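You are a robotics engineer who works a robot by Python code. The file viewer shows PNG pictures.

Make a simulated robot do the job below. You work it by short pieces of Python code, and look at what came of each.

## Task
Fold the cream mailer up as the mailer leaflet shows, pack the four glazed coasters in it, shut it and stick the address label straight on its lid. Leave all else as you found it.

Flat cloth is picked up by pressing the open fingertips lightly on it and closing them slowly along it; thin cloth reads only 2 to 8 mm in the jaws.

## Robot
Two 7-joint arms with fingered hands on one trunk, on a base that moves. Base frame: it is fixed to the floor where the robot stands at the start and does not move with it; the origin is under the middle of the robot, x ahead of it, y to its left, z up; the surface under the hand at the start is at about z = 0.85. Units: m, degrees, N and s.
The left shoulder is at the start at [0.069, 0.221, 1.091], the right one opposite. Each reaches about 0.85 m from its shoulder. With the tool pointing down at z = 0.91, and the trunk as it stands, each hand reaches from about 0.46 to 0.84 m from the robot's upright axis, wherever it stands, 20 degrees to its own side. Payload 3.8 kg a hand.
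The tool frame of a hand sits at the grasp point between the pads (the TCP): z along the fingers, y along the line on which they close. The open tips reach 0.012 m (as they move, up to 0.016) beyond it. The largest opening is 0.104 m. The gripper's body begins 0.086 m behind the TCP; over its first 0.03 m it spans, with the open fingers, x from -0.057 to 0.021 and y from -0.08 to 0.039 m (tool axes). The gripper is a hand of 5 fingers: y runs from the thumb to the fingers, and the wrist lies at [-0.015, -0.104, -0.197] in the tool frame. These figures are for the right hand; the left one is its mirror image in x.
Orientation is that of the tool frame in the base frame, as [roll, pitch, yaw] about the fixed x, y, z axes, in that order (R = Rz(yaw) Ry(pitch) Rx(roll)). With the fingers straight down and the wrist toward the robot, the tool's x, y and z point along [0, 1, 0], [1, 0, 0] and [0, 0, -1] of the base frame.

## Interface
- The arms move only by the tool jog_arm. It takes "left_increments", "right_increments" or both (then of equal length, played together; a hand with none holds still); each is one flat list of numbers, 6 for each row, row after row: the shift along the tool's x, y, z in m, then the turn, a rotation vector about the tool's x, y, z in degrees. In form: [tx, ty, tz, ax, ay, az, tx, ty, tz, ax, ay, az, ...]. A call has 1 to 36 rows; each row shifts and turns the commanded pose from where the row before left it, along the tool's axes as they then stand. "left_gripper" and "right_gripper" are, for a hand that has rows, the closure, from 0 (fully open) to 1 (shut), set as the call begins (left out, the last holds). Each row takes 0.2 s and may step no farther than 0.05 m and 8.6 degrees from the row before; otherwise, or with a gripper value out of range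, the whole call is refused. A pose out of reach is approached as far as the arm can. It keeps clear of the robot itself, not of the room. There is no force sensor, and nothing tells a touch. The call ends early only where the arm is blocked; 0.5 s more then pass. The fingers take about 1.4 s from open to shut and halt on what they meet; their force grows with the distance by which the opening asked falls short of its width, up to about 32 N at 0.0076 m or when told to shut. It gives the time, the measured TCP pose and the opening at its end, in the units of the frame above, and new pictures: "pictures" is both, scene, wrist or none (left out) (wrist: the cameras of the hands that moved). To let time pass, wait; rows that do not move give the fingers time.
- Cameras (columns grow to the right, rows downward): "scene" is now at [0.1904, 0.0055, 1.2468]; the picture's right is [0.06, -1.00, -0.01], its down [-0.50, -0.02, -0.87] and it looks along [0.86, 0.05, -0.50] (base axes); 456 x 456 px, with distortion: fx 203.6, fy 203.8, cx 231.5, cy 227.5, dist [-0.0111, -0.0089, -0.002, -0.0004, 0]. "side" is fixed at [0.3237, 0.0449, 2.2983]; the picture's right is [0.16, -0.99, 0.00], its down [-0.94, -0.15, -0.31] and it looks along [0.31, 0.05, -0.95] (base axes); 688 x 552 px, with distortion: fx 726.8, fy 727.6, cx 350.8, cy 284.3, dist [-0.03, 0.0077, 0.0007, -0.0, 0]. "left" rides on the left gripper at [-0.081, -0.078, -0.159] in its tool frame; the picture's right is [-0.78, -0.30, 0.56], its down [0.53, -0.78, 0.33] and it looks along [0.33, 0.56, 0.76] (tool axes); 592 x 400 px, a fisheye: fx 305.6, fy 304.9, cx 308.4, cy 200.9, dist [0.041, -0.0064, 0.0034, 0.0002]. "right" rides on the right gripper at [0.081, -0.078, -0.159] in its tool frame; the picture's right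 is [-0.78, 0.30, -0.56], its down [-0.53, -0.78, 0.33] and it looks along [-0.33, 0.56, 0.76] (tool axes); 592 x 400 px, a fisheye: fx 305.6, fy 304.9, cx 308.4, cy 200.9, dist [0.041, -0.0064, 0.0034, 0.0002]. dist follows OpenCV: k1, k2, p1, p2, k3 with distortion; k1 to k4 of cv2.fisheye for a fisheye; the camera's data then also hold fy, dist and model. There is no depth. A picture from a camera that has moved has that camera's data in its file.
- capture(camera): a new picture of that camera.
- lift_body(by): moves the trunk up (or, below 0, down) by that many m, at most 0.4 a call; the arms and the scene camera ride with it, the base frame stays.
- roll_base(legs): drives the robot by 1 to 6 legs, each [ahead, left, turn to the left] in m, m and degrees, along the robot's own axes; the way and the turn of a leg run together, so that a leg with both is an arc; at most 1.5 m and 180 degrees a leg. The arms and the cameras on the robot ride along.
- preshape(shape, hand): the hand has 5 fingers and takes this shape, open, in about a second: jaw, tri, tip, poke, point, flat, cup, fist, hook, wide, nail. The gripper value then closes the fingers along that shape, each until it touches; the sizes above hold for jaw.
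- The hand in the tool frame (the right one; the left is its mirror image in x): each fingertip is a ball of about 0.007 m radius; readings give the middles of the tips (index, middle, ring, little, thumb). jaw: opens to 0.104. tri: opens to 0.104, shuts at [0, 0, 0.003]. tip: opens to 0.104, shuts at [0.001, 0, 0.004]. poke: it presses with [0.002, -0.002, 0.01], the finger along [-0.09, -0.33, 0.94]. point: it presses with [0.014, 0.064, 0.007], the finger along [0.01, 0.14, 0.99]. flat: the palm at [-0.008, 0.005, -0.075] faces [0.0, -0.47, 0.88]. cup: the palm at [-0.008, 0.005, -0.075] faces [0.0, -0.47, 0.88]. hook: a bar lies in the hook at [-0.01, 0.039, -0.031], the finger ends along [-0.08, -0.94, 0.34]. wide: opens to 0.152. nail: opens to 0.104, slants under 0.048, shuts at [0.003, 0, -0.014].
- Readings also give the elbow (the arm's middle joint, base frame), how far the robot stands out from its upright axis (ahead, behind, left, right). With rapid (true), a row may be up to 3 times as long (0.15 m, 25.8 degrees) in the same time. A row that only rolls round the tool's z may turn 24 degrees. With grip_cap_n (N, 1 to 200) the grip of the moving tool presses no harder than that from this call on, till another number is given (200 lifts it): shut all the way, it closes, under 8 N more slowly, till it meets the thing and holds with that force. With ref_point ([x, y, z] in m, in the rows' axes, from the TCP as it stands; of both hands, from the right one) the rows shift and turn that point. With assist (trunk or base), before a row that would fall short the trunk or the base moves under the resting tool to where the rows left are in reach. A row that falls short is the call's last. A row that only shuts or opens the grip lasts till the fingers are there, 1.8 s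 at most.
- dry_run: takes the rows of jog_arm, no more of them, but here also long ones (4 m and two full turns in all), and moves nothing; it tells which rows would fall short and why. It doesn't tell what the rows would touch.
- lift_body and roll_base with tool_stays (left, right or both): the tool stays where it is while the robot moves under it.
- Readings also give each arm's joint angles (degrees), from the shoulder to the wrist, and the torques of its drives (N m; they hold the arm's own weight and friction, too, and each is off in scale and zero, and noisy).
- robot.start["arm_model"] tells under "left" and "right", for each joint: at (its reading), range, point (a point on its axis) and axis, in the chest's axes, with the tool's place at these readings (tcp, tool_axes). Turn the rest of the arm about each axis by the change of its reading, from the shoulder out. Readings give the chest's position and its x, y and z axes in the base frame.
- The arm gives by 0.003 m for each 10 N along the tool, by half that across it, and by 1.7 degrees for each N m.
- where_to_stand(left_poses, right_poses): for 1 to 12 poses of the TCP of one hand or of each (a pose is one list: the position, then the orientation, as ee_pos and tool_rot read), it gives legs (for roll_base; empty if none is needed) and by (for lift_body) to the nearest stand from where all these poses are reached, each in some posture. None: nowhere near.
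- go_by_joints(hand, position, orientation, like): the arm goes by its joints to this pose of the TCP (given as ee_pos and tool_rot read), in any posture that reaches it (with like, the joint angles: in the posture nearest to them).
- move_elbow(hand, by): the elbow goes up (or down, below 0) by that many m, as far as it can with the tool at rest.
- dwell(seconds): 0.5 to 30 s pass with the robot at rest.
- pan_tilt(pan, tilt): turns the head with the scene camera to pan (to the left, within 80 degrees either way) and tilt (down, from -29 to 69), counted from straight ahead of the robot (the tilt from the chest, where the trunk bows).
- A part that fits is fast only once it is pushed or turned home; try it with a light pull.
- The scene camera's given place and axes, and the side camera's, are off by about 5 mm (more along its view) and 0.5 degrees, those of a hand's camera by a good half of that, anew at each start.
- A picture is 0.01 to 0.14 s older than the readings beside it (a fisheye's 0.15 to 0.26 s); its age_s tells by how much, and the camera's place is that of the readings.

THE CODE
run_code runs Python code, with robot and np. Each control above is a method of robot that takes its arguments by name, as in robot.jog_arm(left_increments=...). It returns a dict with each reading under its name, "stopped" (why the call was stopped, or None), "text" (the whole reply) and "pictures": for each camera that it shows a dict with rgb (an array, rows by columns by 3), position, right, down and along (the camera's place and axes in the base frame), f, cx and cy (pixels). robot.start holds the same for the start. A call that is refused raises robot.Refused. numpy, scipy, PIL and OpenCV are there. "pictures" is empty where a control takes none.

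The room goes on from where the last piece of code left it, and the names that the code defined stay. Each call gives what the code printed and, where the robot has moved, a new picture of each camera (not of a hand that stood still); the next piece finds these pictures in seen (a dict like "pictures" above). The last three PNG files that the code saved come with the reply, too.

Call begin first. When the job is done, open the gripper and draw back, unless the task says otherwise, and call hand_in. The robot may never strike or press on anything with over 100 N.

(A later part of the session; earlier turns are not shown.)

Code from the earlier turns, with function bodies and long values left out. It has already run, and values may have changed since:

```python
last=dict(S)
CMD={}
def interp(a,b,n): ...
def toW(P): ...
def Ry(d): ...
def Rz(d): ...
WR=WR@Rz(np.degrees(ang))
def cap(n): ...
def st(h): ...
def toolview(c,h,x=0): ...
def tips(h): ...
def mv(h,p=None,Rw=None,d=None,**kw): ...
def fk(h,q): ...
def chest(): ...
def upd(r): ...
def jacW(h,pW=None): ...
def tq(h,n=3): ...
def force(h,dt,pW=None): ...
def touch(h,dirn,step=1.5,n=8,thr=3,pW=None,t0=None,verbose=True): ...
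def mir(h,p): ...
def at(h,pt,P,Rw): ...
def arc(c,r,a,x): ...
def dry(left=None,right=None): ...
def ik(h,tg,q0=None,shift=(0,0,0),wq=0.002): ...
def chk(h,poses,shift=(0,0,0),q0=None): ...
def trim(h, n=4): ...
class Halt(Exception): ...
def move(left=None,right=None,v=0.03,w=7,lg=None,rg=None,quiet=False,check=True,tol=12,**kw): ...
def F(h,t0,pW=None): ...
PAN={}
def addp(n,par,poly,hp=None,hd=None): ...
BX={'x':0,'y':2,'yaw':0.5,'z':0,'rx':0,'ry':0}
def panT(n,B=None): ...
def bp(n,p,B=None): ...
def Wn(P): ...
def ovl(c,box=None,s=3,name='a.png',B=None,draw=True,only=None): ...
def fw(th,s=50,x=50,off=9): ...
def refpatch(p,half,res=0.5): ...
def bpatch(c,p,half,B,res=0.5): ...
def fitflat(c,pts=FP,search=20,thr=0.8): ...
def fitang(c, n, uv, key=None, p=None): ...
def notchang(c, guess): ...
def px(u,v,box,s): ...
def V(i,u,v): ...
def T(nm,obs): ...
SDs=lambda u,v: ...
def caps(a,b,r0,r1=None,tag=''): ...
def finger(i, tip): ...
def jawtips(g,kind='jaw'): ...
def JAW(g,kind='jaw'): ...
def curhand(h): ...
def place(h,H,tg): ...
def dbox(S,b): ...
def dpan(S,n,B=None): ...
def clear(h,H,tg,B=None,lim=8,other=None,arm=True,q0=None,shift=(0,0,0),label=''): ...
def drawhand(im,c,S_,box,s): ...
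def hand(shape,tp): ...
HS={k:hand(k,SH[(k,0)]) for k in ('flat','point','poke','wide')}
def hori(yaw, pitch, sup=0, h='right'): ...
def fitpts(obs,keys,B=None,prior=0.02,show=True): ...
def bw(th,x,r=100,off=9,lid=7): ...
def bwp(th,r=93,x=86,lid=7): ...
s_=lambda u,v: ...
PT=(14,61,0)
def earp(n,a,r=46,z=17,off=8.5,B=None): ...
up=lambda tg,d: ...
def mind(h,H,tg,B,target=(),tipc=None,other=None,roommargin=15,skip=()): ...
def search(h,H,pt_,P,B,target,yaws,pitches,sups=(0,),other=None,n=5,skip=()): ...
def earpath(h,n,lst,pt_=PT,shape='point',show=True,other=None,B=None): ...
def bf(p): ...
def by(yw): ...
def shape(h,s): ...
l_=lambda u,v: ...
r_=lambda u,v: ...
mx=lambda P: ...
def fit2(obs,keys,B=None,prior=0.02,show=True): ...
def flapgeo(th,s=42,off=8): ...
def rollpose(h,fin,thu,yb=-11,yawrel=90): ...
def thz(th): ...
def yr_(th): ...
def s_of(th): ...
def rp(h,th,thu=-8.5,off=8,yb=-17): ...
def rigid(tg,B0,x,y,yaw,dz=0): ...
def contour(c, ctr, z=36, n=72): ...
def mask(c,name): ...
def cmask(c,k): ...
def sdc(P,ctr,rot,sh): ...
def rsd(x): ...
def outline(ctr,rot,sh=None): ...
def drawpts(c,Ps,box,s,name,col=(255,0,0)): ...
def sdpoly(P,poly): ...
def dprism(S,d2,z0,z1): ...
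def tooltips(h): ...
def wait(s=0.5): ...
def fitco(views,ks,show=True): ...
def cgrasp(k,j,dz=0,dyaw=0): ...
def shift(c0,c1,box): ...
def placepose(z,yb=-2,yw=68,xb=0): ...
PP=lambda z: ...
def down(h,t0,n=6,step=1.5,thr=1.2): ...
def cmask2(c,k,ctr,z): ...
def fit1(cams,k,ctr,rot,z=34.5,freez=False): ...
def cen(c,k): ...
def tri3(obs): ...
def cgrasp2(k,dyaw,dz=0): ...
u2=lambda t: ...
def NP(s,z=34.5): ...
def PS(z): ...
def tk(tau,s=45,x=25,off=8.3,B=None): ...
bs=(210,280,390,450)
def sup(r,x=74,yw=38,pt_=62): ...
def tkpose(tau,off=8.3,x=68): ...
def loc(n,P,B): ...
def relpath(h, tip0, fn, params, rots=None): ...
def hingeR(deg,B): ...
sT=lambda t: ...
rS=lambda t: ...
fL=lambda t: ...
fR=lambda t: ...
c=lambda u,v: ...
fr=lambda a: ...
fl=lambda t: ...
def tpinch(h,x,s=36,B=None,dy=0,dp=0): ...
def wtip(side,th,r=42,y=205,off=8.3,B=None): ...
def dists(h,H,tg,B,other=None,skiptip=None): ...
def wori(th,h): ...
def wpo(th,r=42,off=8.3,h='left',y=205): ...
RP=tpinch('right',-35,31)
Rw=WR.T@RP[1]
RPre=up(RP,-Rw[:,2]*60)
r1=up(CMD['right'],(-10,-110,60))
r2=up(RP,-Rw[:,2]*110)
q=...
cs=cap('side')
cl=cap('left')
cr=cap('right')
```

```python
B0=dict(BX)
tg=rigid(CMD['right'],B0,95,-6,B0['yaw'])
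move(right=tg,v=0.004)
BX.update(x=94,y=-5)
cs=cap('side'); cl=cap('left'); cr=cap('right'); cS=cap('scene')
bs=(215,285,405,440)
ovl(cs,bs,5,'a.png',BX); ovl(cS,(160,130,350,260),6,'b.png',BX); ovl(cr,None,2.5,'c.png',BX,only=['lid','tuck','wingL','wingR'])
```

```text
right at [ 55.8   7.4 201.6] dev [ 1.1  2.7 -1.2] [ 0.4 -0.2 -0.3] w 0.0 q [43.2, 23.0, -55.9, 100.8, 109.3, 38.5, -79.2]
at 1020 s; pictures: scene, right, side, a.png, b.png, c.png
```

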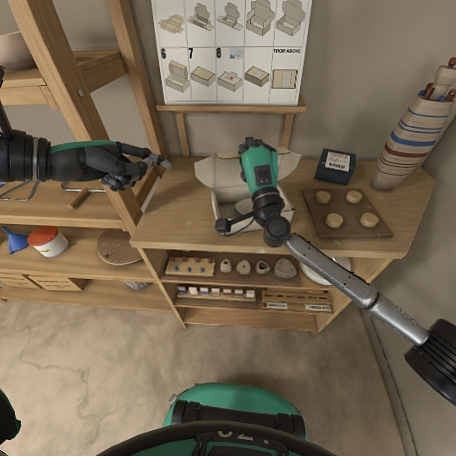

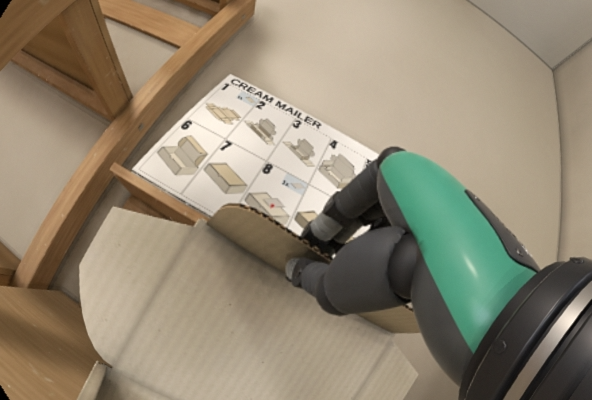

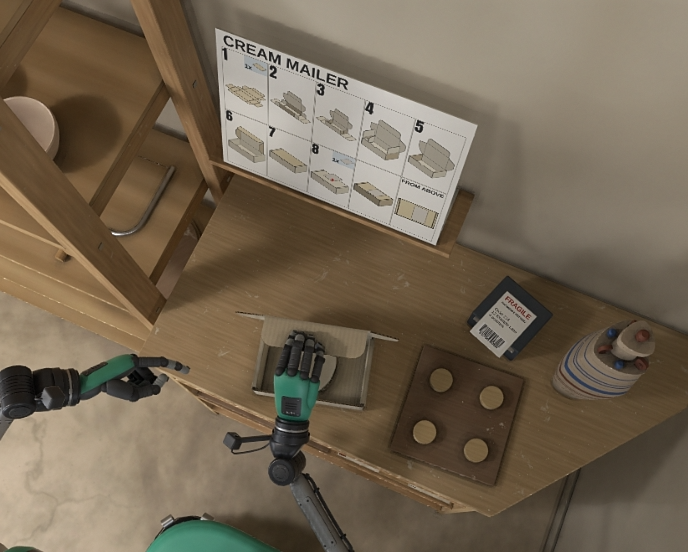

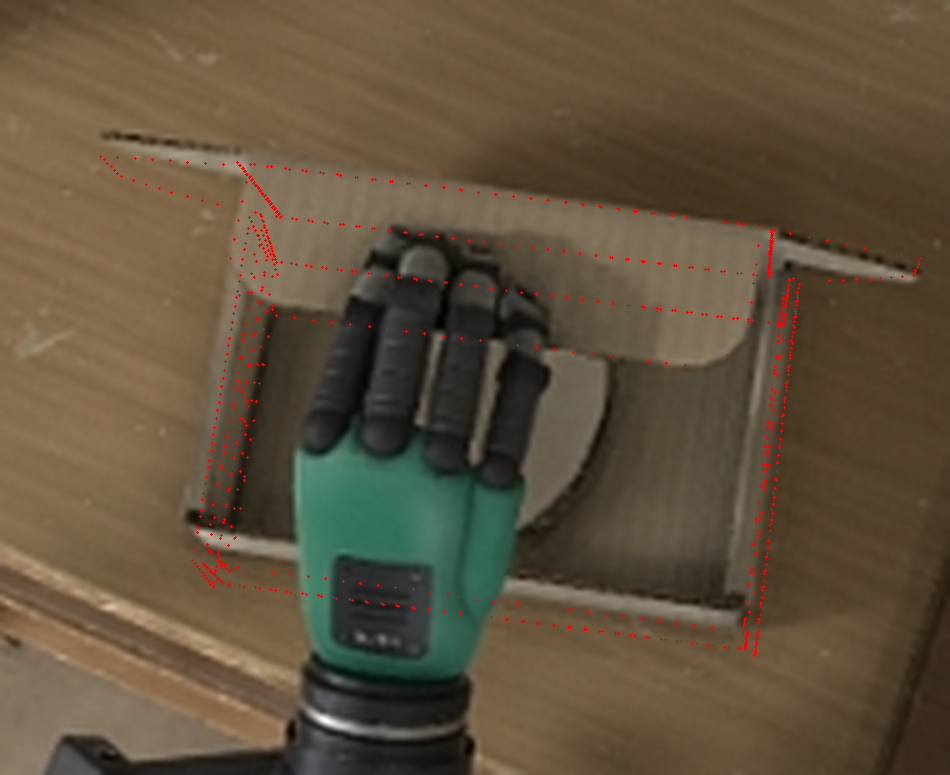

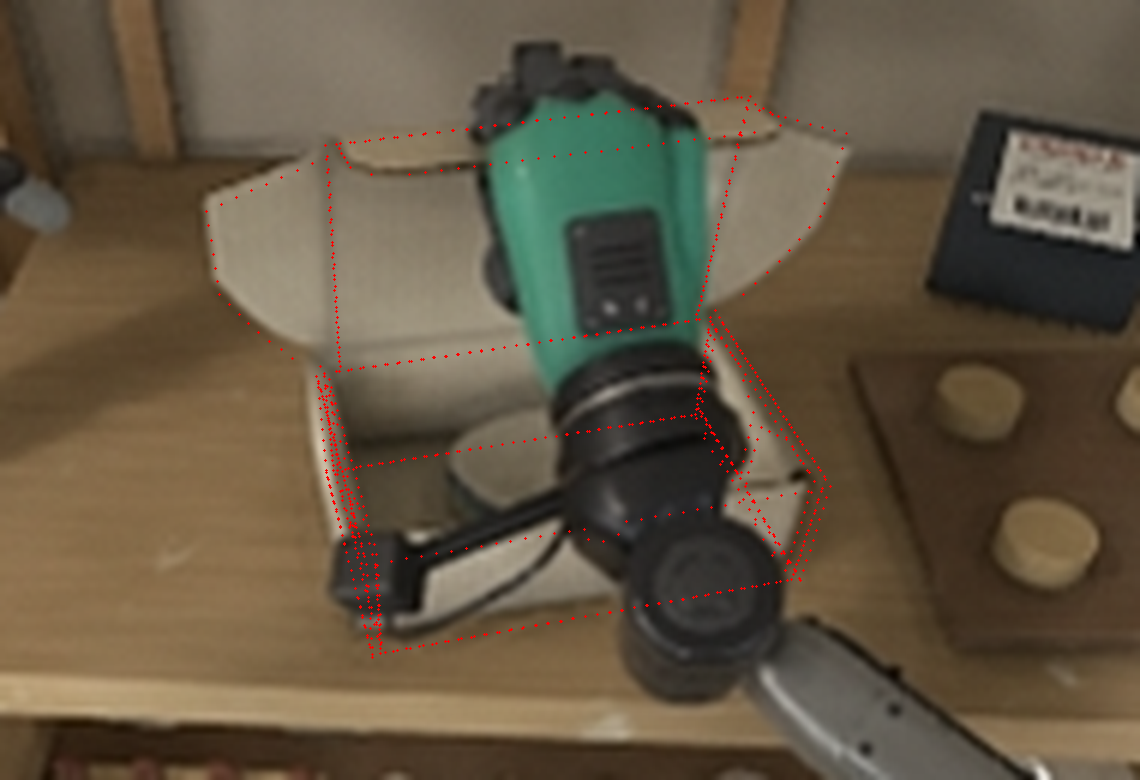

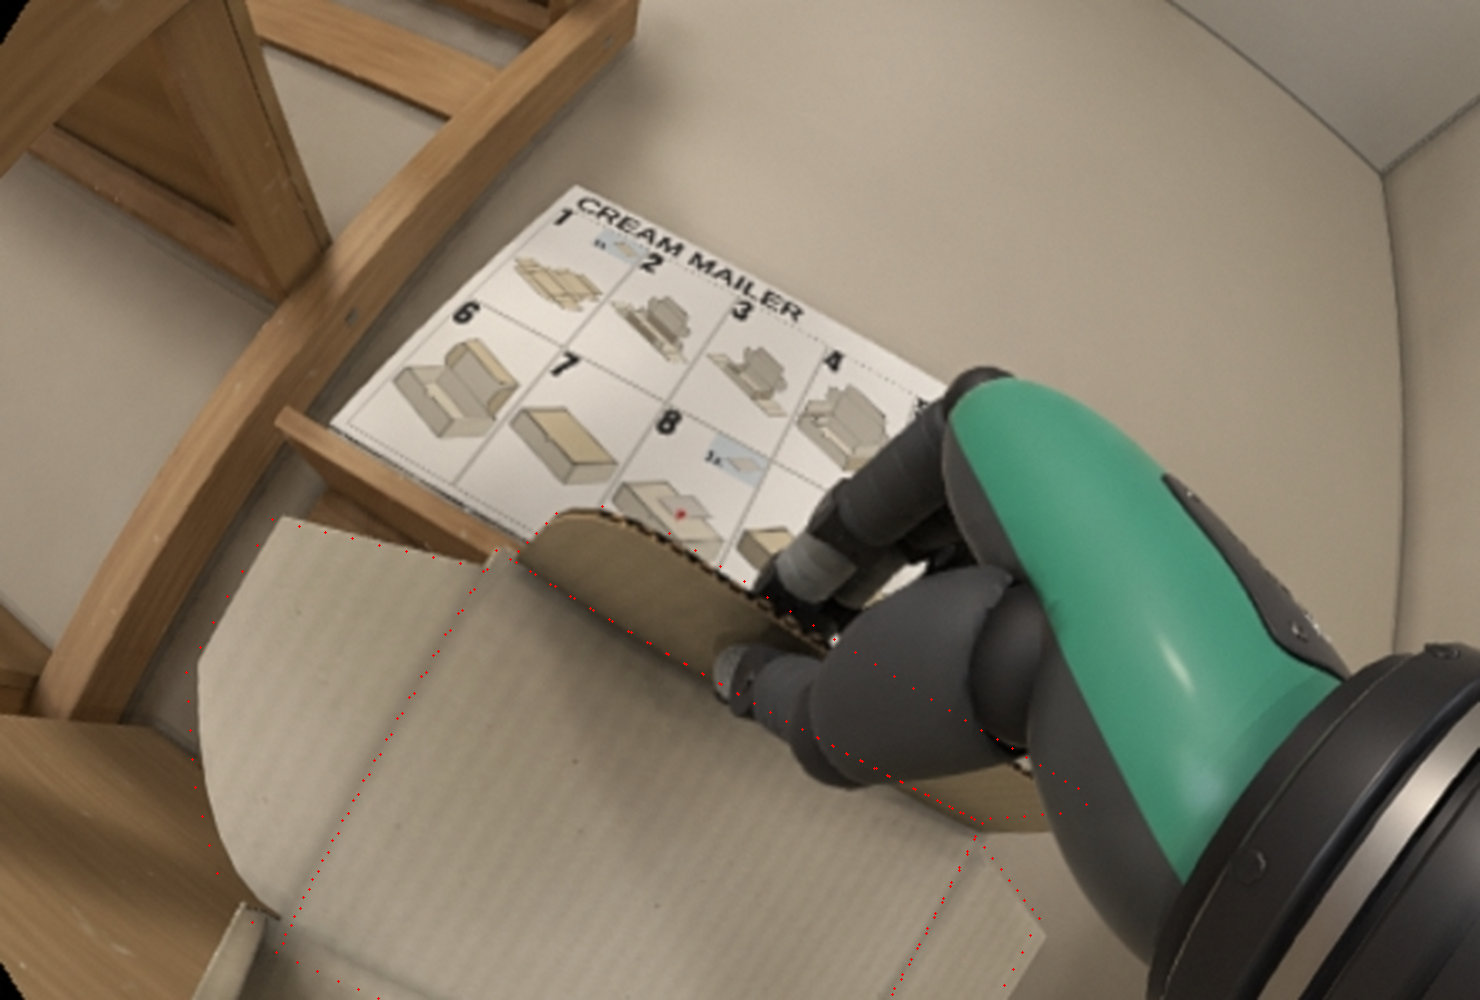

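```python
bS=(160,130,350,260); Z=(0,0)
obs=[(cs,'wingL',(-150.5,234),px(103,134,bs,5)),(cs,'wingR',(150.5,234),px(918,272,bs,5)),(cs,'lid',(96.5,259),px(772,230,bs,5)),
     (cs,'front',(-104.5,-129.5),px(196,533,bs,5)),(cs,'front',(104.5,-129.5),px(738,618,bs,5)),
     (cS,'wingL',(-150.5,234),px(203,204,bS,6)),(cS,'wingR',(150.5,234),px(850,148,bS,6)),(cS,'floor',(108.5,-66.3),px(788,567,bS,6)),
     (cr,'wingL',(-150.5,234),px(284,517,Z,2.5)),(cr,'wingL',(-150.5,188),px(198,663,Z,2.5)),(cr,'lid',(-96.5,131),px(278,918,Z,2.5)),(cr,'wingR',(150.5,234),px(1046,933,Z,2.5)),(cr,'tuck',(-92,259),px(517,556,Z,2.5)),(cr,'tuck',(-72,317),px(600,511,Z,2.5))]
B=fit2(obs,['x','y','yaw','lid','tuck'],BX)
B2=fit2(obs,['x','y','yaw','lid','tuck','z','rx','ry'],BX)
print([np.round(loc('tuck',t,B),1) for t in tips('right')]); print(tooltips('right'))
print(np.round(bp('floor',PAN['floor'][1],B2),1))
ovl(cl,(200,50,520,350),4,'b.png',B)
```

```text
{'x': 87.8, 'y': 1.1, 'yaw': 15.4, 'lid': 11.6, 'tuck': 63.4}
[[-0.0, -1.1], [-0.7, -0.5], [-0.8, 1.0], [-1.2, -1.1], [-1.9, 0.9], [-0.2, -0.6], [-0.5, -1.4], [-0.8, 1.7], [-4.1, 2.9], [-1.2, 2.4], [1.5, 5.2], [-0.7, -4.4], [-6.4, 1.8], [20.2, 0.6]]
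{'x': 87.6, 'y': -3.6, 'yaw': 15.9, 'lid': 15.5, 'tuck': 63.3, 'z': 4.7, 'rx': -3.6, 'ry': 1.1}
[[0.1, -0.1], [-0.1, 0.0], [0.0, 1.7], [-1.8, -1.4], [-1.6, 0.1], [0.2, -1.2], [-0.3, -0.5], [-0.1, 1.0], [-0.9, -0.4], [0.4, -1.0], [1.3, 3.0], [-1.0, -1.6], [-2.5, 0.5], [26.4, 0.6]]
[array([-31. , 292.5,  -1.3]), array([-18.2, 292.1,  -0.8]), array([ -2.7, 294.1,  -0.9]), array([ 15.2, 305.9,  -0.5]), array([-30.1, 291.5,  10.6])]
[[  1.6   5.1   3.3]
 [-11.2   4.3   3.1]
 [-26.6   4.4   0.5]
 [-44.    4.7 -12. ]
 [  0.9  -6.9   3.3]]
[[  1.4 -96.8  13.9]
 [210.1 -37.6   9.8]
 [173.9  89.7   1.5]
 [-34.9  30.5   5.6]]
at 1020 s; pictures: b.png
```

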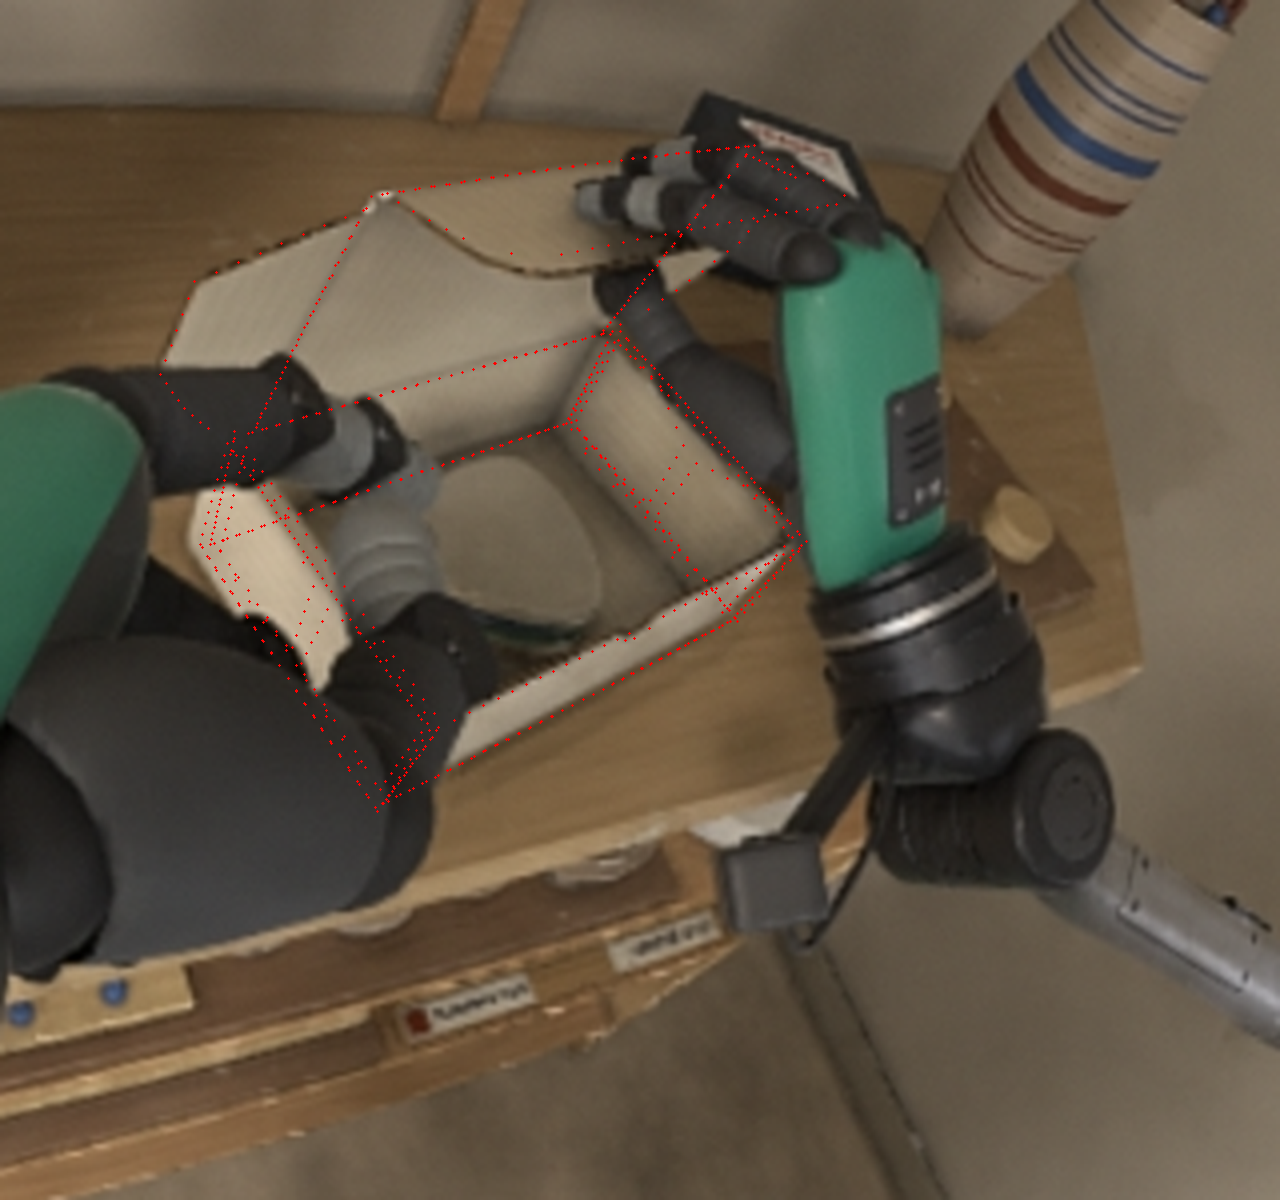

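```python
move(right=up(CMD['right'],Rz(16)@np.array([-3,2,0])),v=0.002)
BX.update(x=88,y=1,yaw=15.5,lid=11,tuck=68)
O=place('right',curhand('right'),CMD['right'])
L1=up(wpo(0,85,22),Rz(BX['yaw'])@np.array([0,-80,25]))
q=None
for t in interp(CMD['left'],L1,3)+[wpo(0,85,22),wpo(0,46,22)]: q=clear('left',curhand('left'),t,BX,lim=20,other=O,q0=q)
move(left=L1,v=0.02); trim('left')
cs=cap('side'); cl=cap('left'); cr=cap('right'); cS=cap('scene')
ovl(cs,bs,5,'a.png',BX); ovl(cl,(150,0,592,330),3.5,'b.png',BX); ovl(cS,bS,6,'c.png',BX)
```

```text
right at [ 52.1   8.5 202.7] dev [ 0.8  2.8 -0.1] [ 0.4 -0.3 -0.3] w 0.0 q [43.4, 22.4, -56.1, 100.2, 109.2, 38.6, -79.4]
 l [-94, -162, 214] q[18, 46, 10, 125, 85, -76, 47] 
 l [-98, -135, 188] q[21, 45, 5, 118, 84, -74, 41] 
 l [-101, -107, 162] q[24, 42, 1, 110, 83, -73, 35] 
 l [-123, -30, 137] q[38, 37, -6, 89, 81, -74, 24] POST/wrist -2; RACK/wrist -3
 l [-85, -19, 137] q[40, 33, -10, 89, 77, -72, 27] POST/wrist -7; RACK/wrist 6; wingL/t 12
left at [-100.5 -105.9  160.5] dev [ 0.9  1.  -1.4] [-0.1 -0.5 -0.3] w 0.096 q [24.3, 43.0, 0.4, 109.9, 83.9, -72.6, 35.0]
left trim [ 0.4  0.2 -1.1] [-0.  -0.4 -0.2]
at 1026 s; pictures: scene, right, left, side, a.png, b.png, c.png
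```

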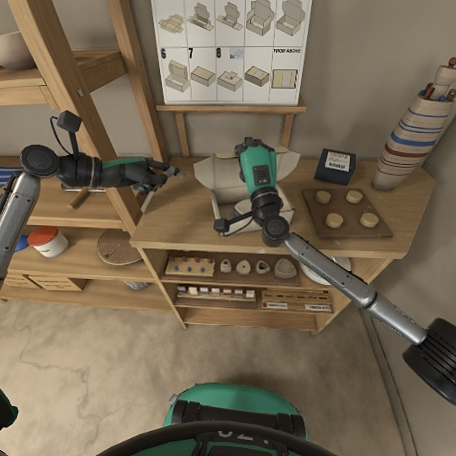

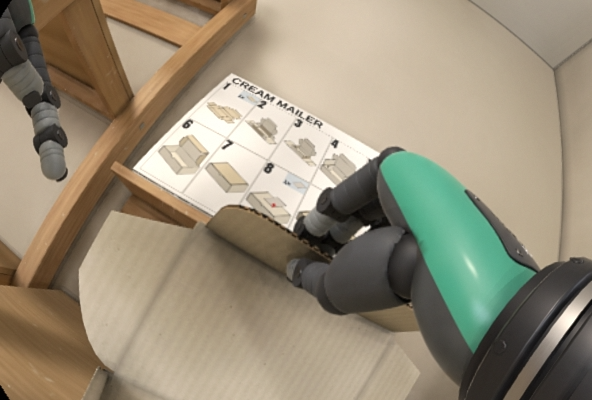

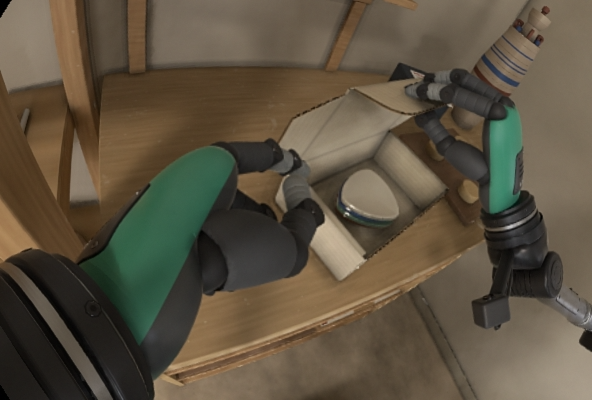

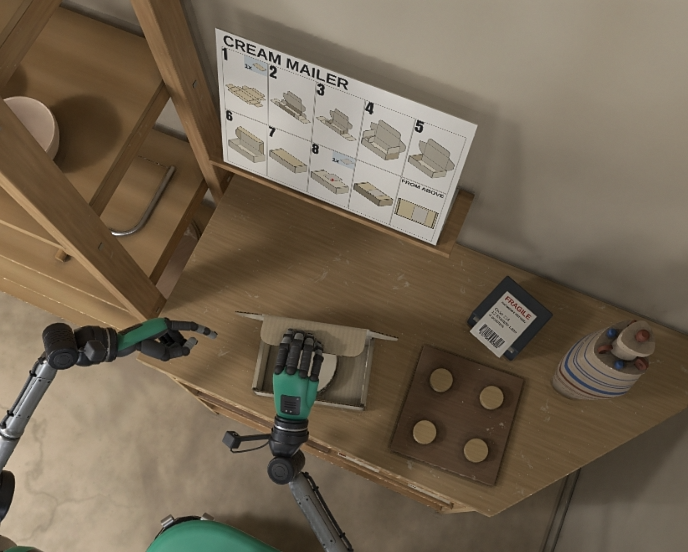

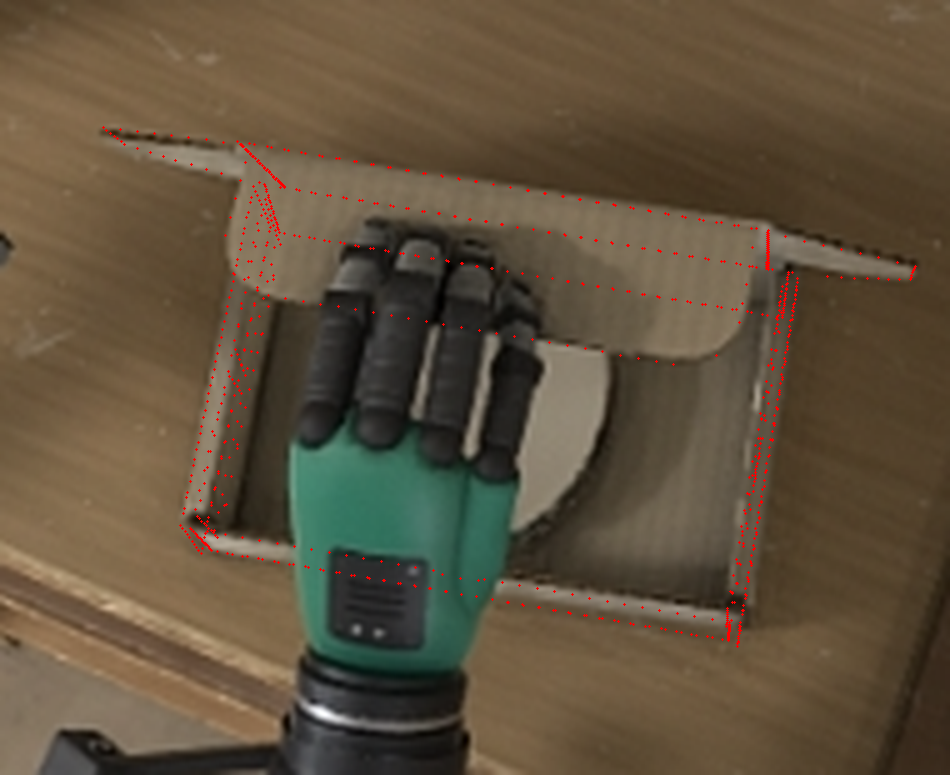

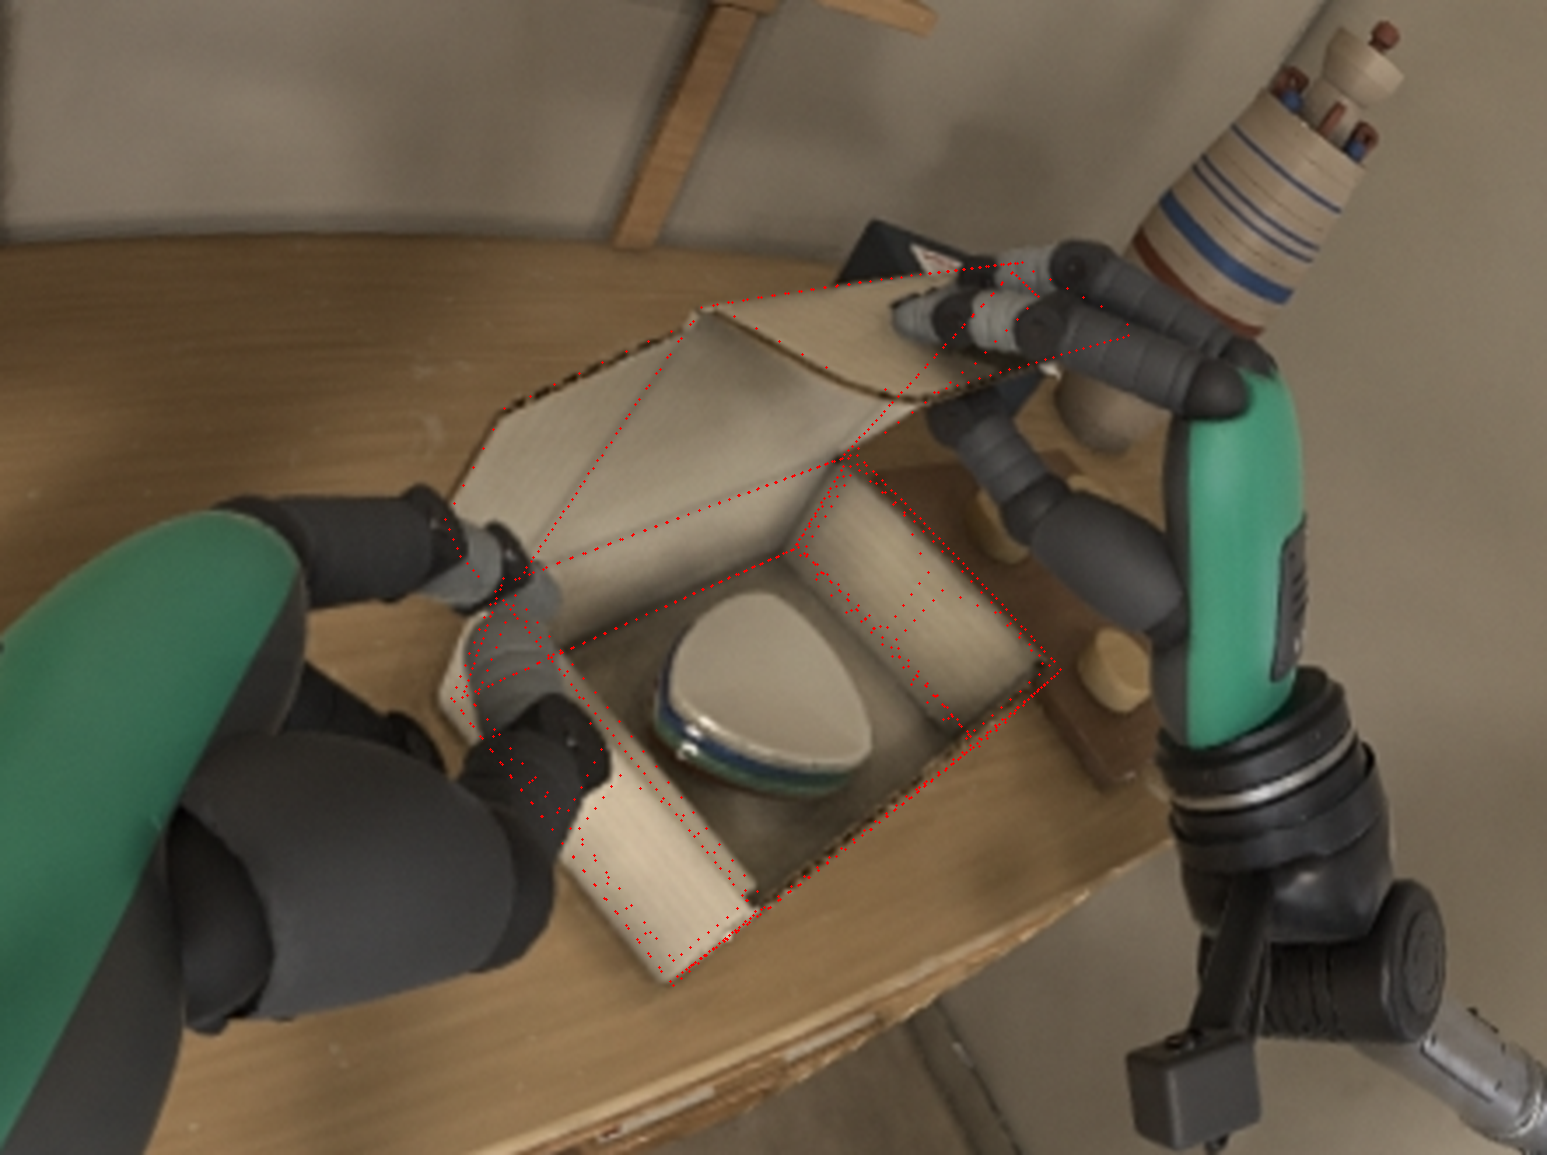

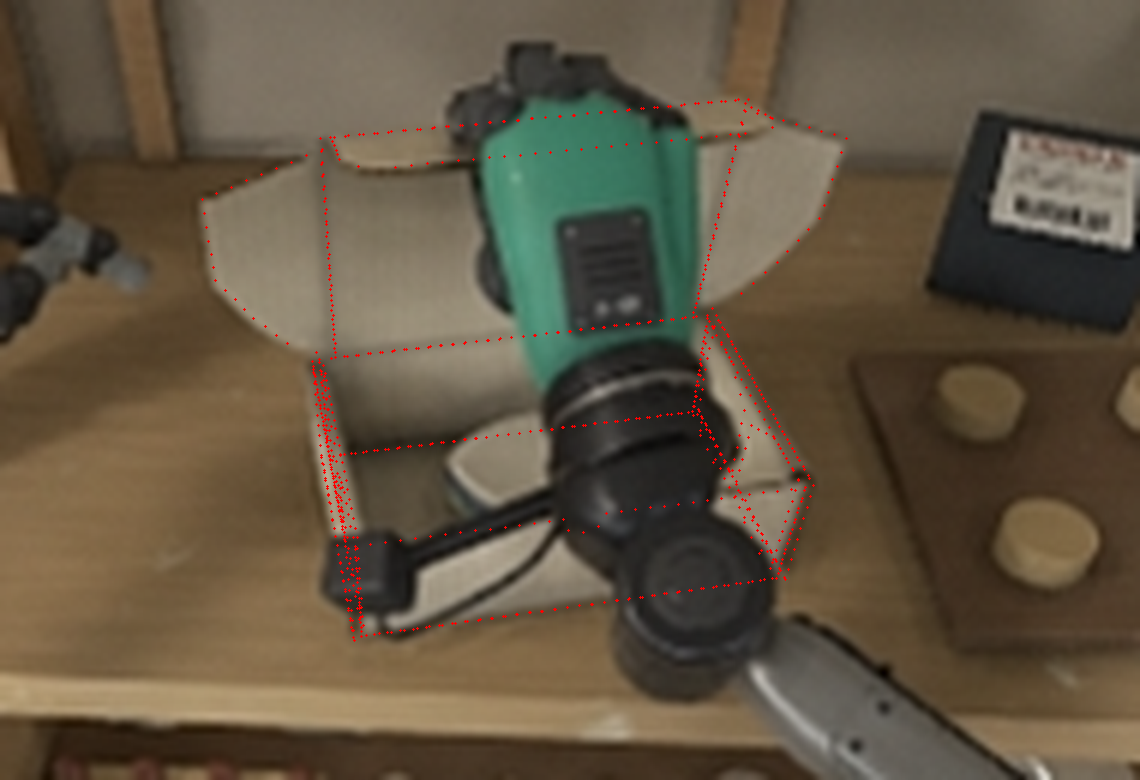

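```python
BX.update(x=88.5,y=1.5,yaw=16,lid=11,tuck=68)
O=place('right',curhand('right'),CMD['right']); HL=curhand('left')
print(tooltips('left'))
res=[]
for yw in range(-45,-5,5):
    for pt_ in (-20,-10,0,10,20):
        for sp in (45,60,75,90):
            R_=hori(by(yw),pt_,sp,'left'); m=[]
            for r,off in ((44,8.3),(44,16),(70,16)):
                P=wtip('L',0,r,205,off); tg=at('left',PT,P,R_); d=dists('left',HL,tg,BX,O,P)
                m.append((d['wingL'][0],min(d['post'][0],d['rack'][0])+12,d['table'][0]))
            m=np.min(m,0)
            if m[0]>1 and m[1]>30: res.append((yw,pt_,sp,*np.round(m)))
for r in res:
    tg=at('left',PT,wtip('L',0,44),hori(by(r[0]),r[1],r[2],'left')); q,e,ea,pt=ik('left',tg)
    print(r,round(e),np.round(q),np.round(pt[5]))
```

```text
[[-13.9  61.9  -0.1]
 [  9.9  -6.6 -56.9]
 [ 25.4  -9.5 -63.5]
 [ 36.7 -10.8 -67.6]
 [-18.6  29.6 -27.1]]
(-40, 20, 45, np.float64(3.0), np.float64(32.0), np.float64(113.0)) 0 [ 28.  35.  -8. 102.  71. -57.  20.] [-239. -146.  223.]
(-40, 20, 75, np.float64(5.0), np.float64(31.0), np.float64(94.0)) 0 [ 23.  27.  -2.  98.  83. -55.  29.] [-253. -148.  172.]
(-40, 20, 90, np.float64(4.0), np.float64(34.0), np.float64(84.0)) 0 [ 20.  23.   1.  97.  88. -54.  35.] [-251. -153.  147.]
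(-35, -10, 90, np.float64(4.0), np.float64(31.0), np.float64(131.0)) 0 [ 35.  31.  -8. 102.  67. -74.  79.] [-223. -136.  266.]
(-35, 0, 75, np.float64(5.0), np.float64(34.0), np.float64(122.0)) 0 [ 33.  33.  -8. 102.  68. -69.  60.] [-229. -140.  251.]
(-35, 0, 90, np.float64(4.0), np.float64(35.0), np.float64(115.0)) 0 [ 27.  29.  -4. 104.  69. -64.  70.] [-229. -153.  228.]
(-35, 10, 45, np.float64(4.0), np.float64(41.0), np.float64(125.0)) 0 [ 34.  37. -12. 104.  62. -66.  37.] [-218. -144.  261.]
(-35, 10, 60, np.float64(4.0), np.float64(42.0), np.float64(115.0)) 0 [ 30.  34.  -8. 104.  67. -63.  43.] [-229. -148.  238.]
(-35, 10, 75, np.float64(4.0), np.float64(45.0), np.float64(108.0)) 0 [ 25.  31.  -5. 104.  71. -59.  50.] [-234. -155.  213.]
(-35, 10, 90, np.float64(3.0), np.float64(41.0), np.float64(99.0)) 0 [ 21.  26.  -1. 104.  73. -55.  57.] [-233. -164.  188.]
(-35, 20, 45, np.float64(2.0), np.float64(47.0), np.float64(113.0)) 0 [ 26.  35.  -9. 106.  63. -55.  29.] [-223. -161.  223.]
(-35, 20, 60, np.float64(3.0), np.float64(44.0), np.float64(102.0)) 0 [ 23.  31.  -5. 104.  70. -53.  32.] [-233. -161.  198.]
(-35, 20, 75, np.float64(4.0), np.float64(46.0), np.float64(94.0)) 0 [ 20.  27.  -2. 102.  76. -51.  36.] [-237. -163.  172.]
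(-35, 20, 90, np.float64(3.0), np.float64(52.0), np.float64(84.0)) 0 [ 17.  22.   1. 101.  82. -48.  40.] [-234. -168.  147.]
(-30, -20, 90, np.float64(3.0), np.float64(31.0), np.float64(132.0)) 0 [ 42.  30. -12. 101.  62. -83.  92.] [-202. -125.  300.]
(-30, -10, 75, np.float64(2.0), np.float64(34.0), np.float64(132.0)) 0 [ 39.  33. -12. 102.  62. -78.  74.] [-208. -132.  287.]
(-30, -10, 90, np.float64(3.0), np.float64(48.0), np.float64(131.0)) 0 [ 33.  29.  -7. 106.  60. -74.  85.] [-208. -149.  266.]
(-30, 0, 45, np.float64(1.0), np.float64(42.0), np.float64(132.0)) 0 [ 42.  36. -17. 103.  58. -77.  49.] [-196. -134.  296.]
(-30, 0, 60, np.float64(3.0), np.float64(44.0), np.float64(129.0)) 0 [ 36.  35. -12. 104.  60. -73.  58.] [-208. -143.  275.]
(-30, 0, 75, np.float64(4.0), np.float64(52.0), np.float64(122.0)) 0 [ 30.  31.  -8. 106.  61. -68.  67.] [-214. -154.  251.]
(-30, 0, 90, np.float64(3.0), np.float64(49.0), np.float64(115.0)) 0 [ 25.  26.  -3. 108.  60. -64.  76.] [-213. -167.  228.]
(-30, 10, 45, np.float64(3.0), np.float64(59.0), np.float64(125.0)) 0 [ 32.  36. -12. 108.  55. -66.  44.] [-202. -157.  261.]
(-30, 10, 60, np.float64(3.0), np.float64(58.0), np.float64(115.0)) 0 [ 27.  33.  -8. 108.  59. -62.  51.] [-213. -162.  238.]
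(-30, 10, 75, np.float64(3.0), np.float64(61.0), np.float64(108.0)) 0 [ 23.  28.  -4. 108.  62. -58.  57.] [-218. -169.  213.]
(-30, 10, 90, np.float64(2.0), np.float64(58.0), np.float64(99.0)) 0 [ 19.  23.  -1. 108.  64. -54.  63.] [-215. -178.  188.]
(-30, 20, 45, np.float64(1.0), np.float64(62.0), np.float64(113.0)) 0 [ 24.  33.  -8. 110.  54. -54.  37.] [-206. -174.  223.]
(-30, 20, 60, np.float64(2.0), np.float64(60.0), np.float64(102.0)) 0 [ 20.  29.  -5. 108.  61. -51.  40.] [-216. -175.  198.]
(-30, 20, 75, np.float64(3.0), np.float64(62.0), np.float64(94.0)) 0 [ 17.  25.  -2. 107.  67. -48.  43.] [-220. -178.  172.]
(-30, 20, 90, np.float64(2.0), np.float64(68.0), np.float64(84.0)) 0 [ 15.  20.   0. 106.  73. -44.  46.] [-217. -182.  147.]
(-25, -20, 45, np.float64(1.0), np.float64(32.0), np.float64(132.0)) 0 [ 59.  31. -25.  89.  59. -98.  59.] [-172.  -81.  351.]
(-25, -20, 75, np.float64(2.0), np.float64(34.0), np.float64(132.0)) 0 [ 47.  31. -16.  99.  59. -88.  85.] [-190. -117.  317.]
(-25, -20, 90, np.float64(2.0), np.float64(49.0), np.float64(132.0)) 0 [ 40.  28. -11. 104.  56. -84.  97.] [-188. -136.  300.]
(-25, -10, 90, np.float64(2.0), np.float64(58.0), np.float64(131.0)) 0 [ 31.  26.  -6. 109.  53. -74.  90.] [-192. -161.  266.]
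(-25, 0, 60, np.float64(2.0), np.float64(61.0), np.float64(129.0)) 0 [ 34.  33. -12. 108.  54. -73.  64.] [-193. -154.  275.]
(-25, 0, 75, np.float64(3.0), np.float64(69.0), np.float64(122.0)) 0 [ 28.  29.  -7. 110.  53. -68.  73.] [-197. -166.  251.]
(-25, 0, 90, np.float64(1.0), np.float64(63.0), np.float64(115.0)) 0 [ 23.  22.  -2. 112.  51. -64.  81.] [-195. -179.  228.]
(-25, 10, 45, np.float64(2.0), np.float64(74.0), np.float64(125.0)) 0 [ 31.  34. -13. 111.  48. -67.  51.] [-186. -168.  261.]
(-25, 10, 60, np.float64(2.0), np.float64(73.0), np.float64(115.0)) 0 [ 26.  30.  -8. 111.  51. -62.  57.] [-196. -174.  238.]
(-25, 10, 75, np.float64(2.0), np.float64(76.0), np.float64(108.0)) 0 [ 21.  25.  -3. 111.  53. -58.  63.] [-200. -182.  213.]
(-25, 10, 90, np.float64(1.0), np.float64(75.0), np.float64(99.0)) 0 [ 17.  18.   1. 112.  54. -54.  68.] [-197. -190.  188.]
(-25, 20, 60, np.float64(1.0), np.float64(75.0), np.float64(102.0)) 0 [ 18.  26.  -4. 112.  51. -51.  47.] [-198. -187.  198.]
(-25, 20, 75, np.float64(1.0), np.float64(78.0), np.float64(94.0)) 0 [ 15.  21.  -1. 110.  57. -47.  49.] [-201. -191.  172.]
(-20, -20, 45, np.float64(1.0), np.float64(44.0), np.float64(132.0)) 0 [ 58.  30. -25.  92.  56. -98.  65.] [-162.  -90.  351.]
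(-20, -20, 60, np.float64(1.0), np.float64(42.0), np.float64(132.0)) 0 [ 52.  31. -20.  97.  56. -93.  78.] [-172. -108.  335.]
(-20, 0, 60, np.float64(1.0), np.float64(79.0), np.float64(129.0)) 0 [ 33.  31. -12. 111.  47. -74.  70.] [-176. -165.  275.]
(-20, 0, 75, np.float64(2.0), np.float64(87.0), np.float64(122.0)) 0 [ 27.  25.  -7. 113.  45. -69.  78.] [-180. -177.  251.]
(-20, 10, 60, np.float64(1.0), np.float64(88.0), np.float64(115.0)) 0 [ 24.  27.  -7. 114.  42. -63.  63.] [-178. -185.  238.]
(-15, 0, 60, np.float64(1.0), np.float64(95.0), np.float64(129.0)) 0 [ 32.  28. -12. 113.  39. -76.  76.] [-159. -174.  275.]
at 1026 s; pictures: none, as the robot has not moved
```

```python
def wori(th,h):
    sg=1 if h=='left' else -1
    yw=np.interp(th,[0,40,90,137],[-30,-33,-40,-42]); pt_=np.interp(th,[0,30,90,137],[12,18,28,36]); sp=np.interp(th,[0,90,137],[60,50,38])
    return hori(by(sg*yw),pt_,sp,h)
a0=up(wpo(0,75,18),Rz(BX['yaw'])@np.array([0,-60,12]))
path=[a0,wpo(0,75,18),wpo(0,46,18)]
q=None
for t in path: q=clear('left',HL,t,BX,lim=20,other=O,q0=q)
for th,r in [(0,46),(15,45),(30,44),(60,42),(90,42),(115,42),(137,42)]: q=clear('left',HL,wpo(th,r),dict(BX,wingL=th),lim=15,other=O,q0=q,label=str(th))
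move(left=path,v=0.012)
move(left=[wpo(0,46),wpo(10,45),wpo(20,44.5),wpo(30,44)],v=0.003)
BX['wingL']=30
cs=cap('side'); cl=cap('left'); cr=cap('right'); cS=cap('scene')
ovl(cs,bs,5,'a.png',BX); ovl(cl,(150,0,592,330),3.5,'b.png',BX); ovl(cr,None,2.5,'c.png',BX,only=['lid','tuck','wingL','wingR'])
```

```text
l [-78, -91, 145] q[15, 36, 2, 121, 62, -62, 51] 
 l [-94, -33, 133] q[25, 34, -3, 106, 64, -61, 44] wingL/i 19
 l [-66, -25, 133] q[27, 31, -7, 106, 60, -61, 47] wingL/t 8
0 l [-64, -35, 131] q[26, 31, -6, 108, 59, -61, 48] wingL/i 1
15 l [-62, -45, 126] q[22, 32, -5, 110, 60, -58, 44] wingL/i 1
30 l [-57, -54, 121] q[19, 32, -5, 112, 61, -55, 40] wingL/i 1
60 l [-44, -64, 113] q[16, 31, -5, 113, 64, -50, 31] wingL/i 0
90 l [-27, -65, 106] q[16, 30, -7, 111, 69, -46, 19] wingL/i -0
115 l [-12, -56, 101] q[17, 29, -10, 110, 66, -42, 13] wingL/i -1
137 l [-2, -41, 98] q[19, 28, -13, 107, 65, -39, 7] wingL/i -1
left at [-66.1 -26.  133.5] dev [ 0.1 -0.7  0.7] [ 0.1 -0.  -0.1] w 0.096 q [27.5, 33.6, -8.0, 106.0, 61.2, -58.7, 48.0]
left at [-60.3 -54.  120.3] dev [-3.  -0.1 -0.8] [-0.2 -0.2  0.5] w 0.0001 q [19.1, 34.3, -5.9, 112.2, 61.8, -52.6, 42.0]
at 1032 s; pictures: scene, left, side, a.png, b.png, c.png
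```

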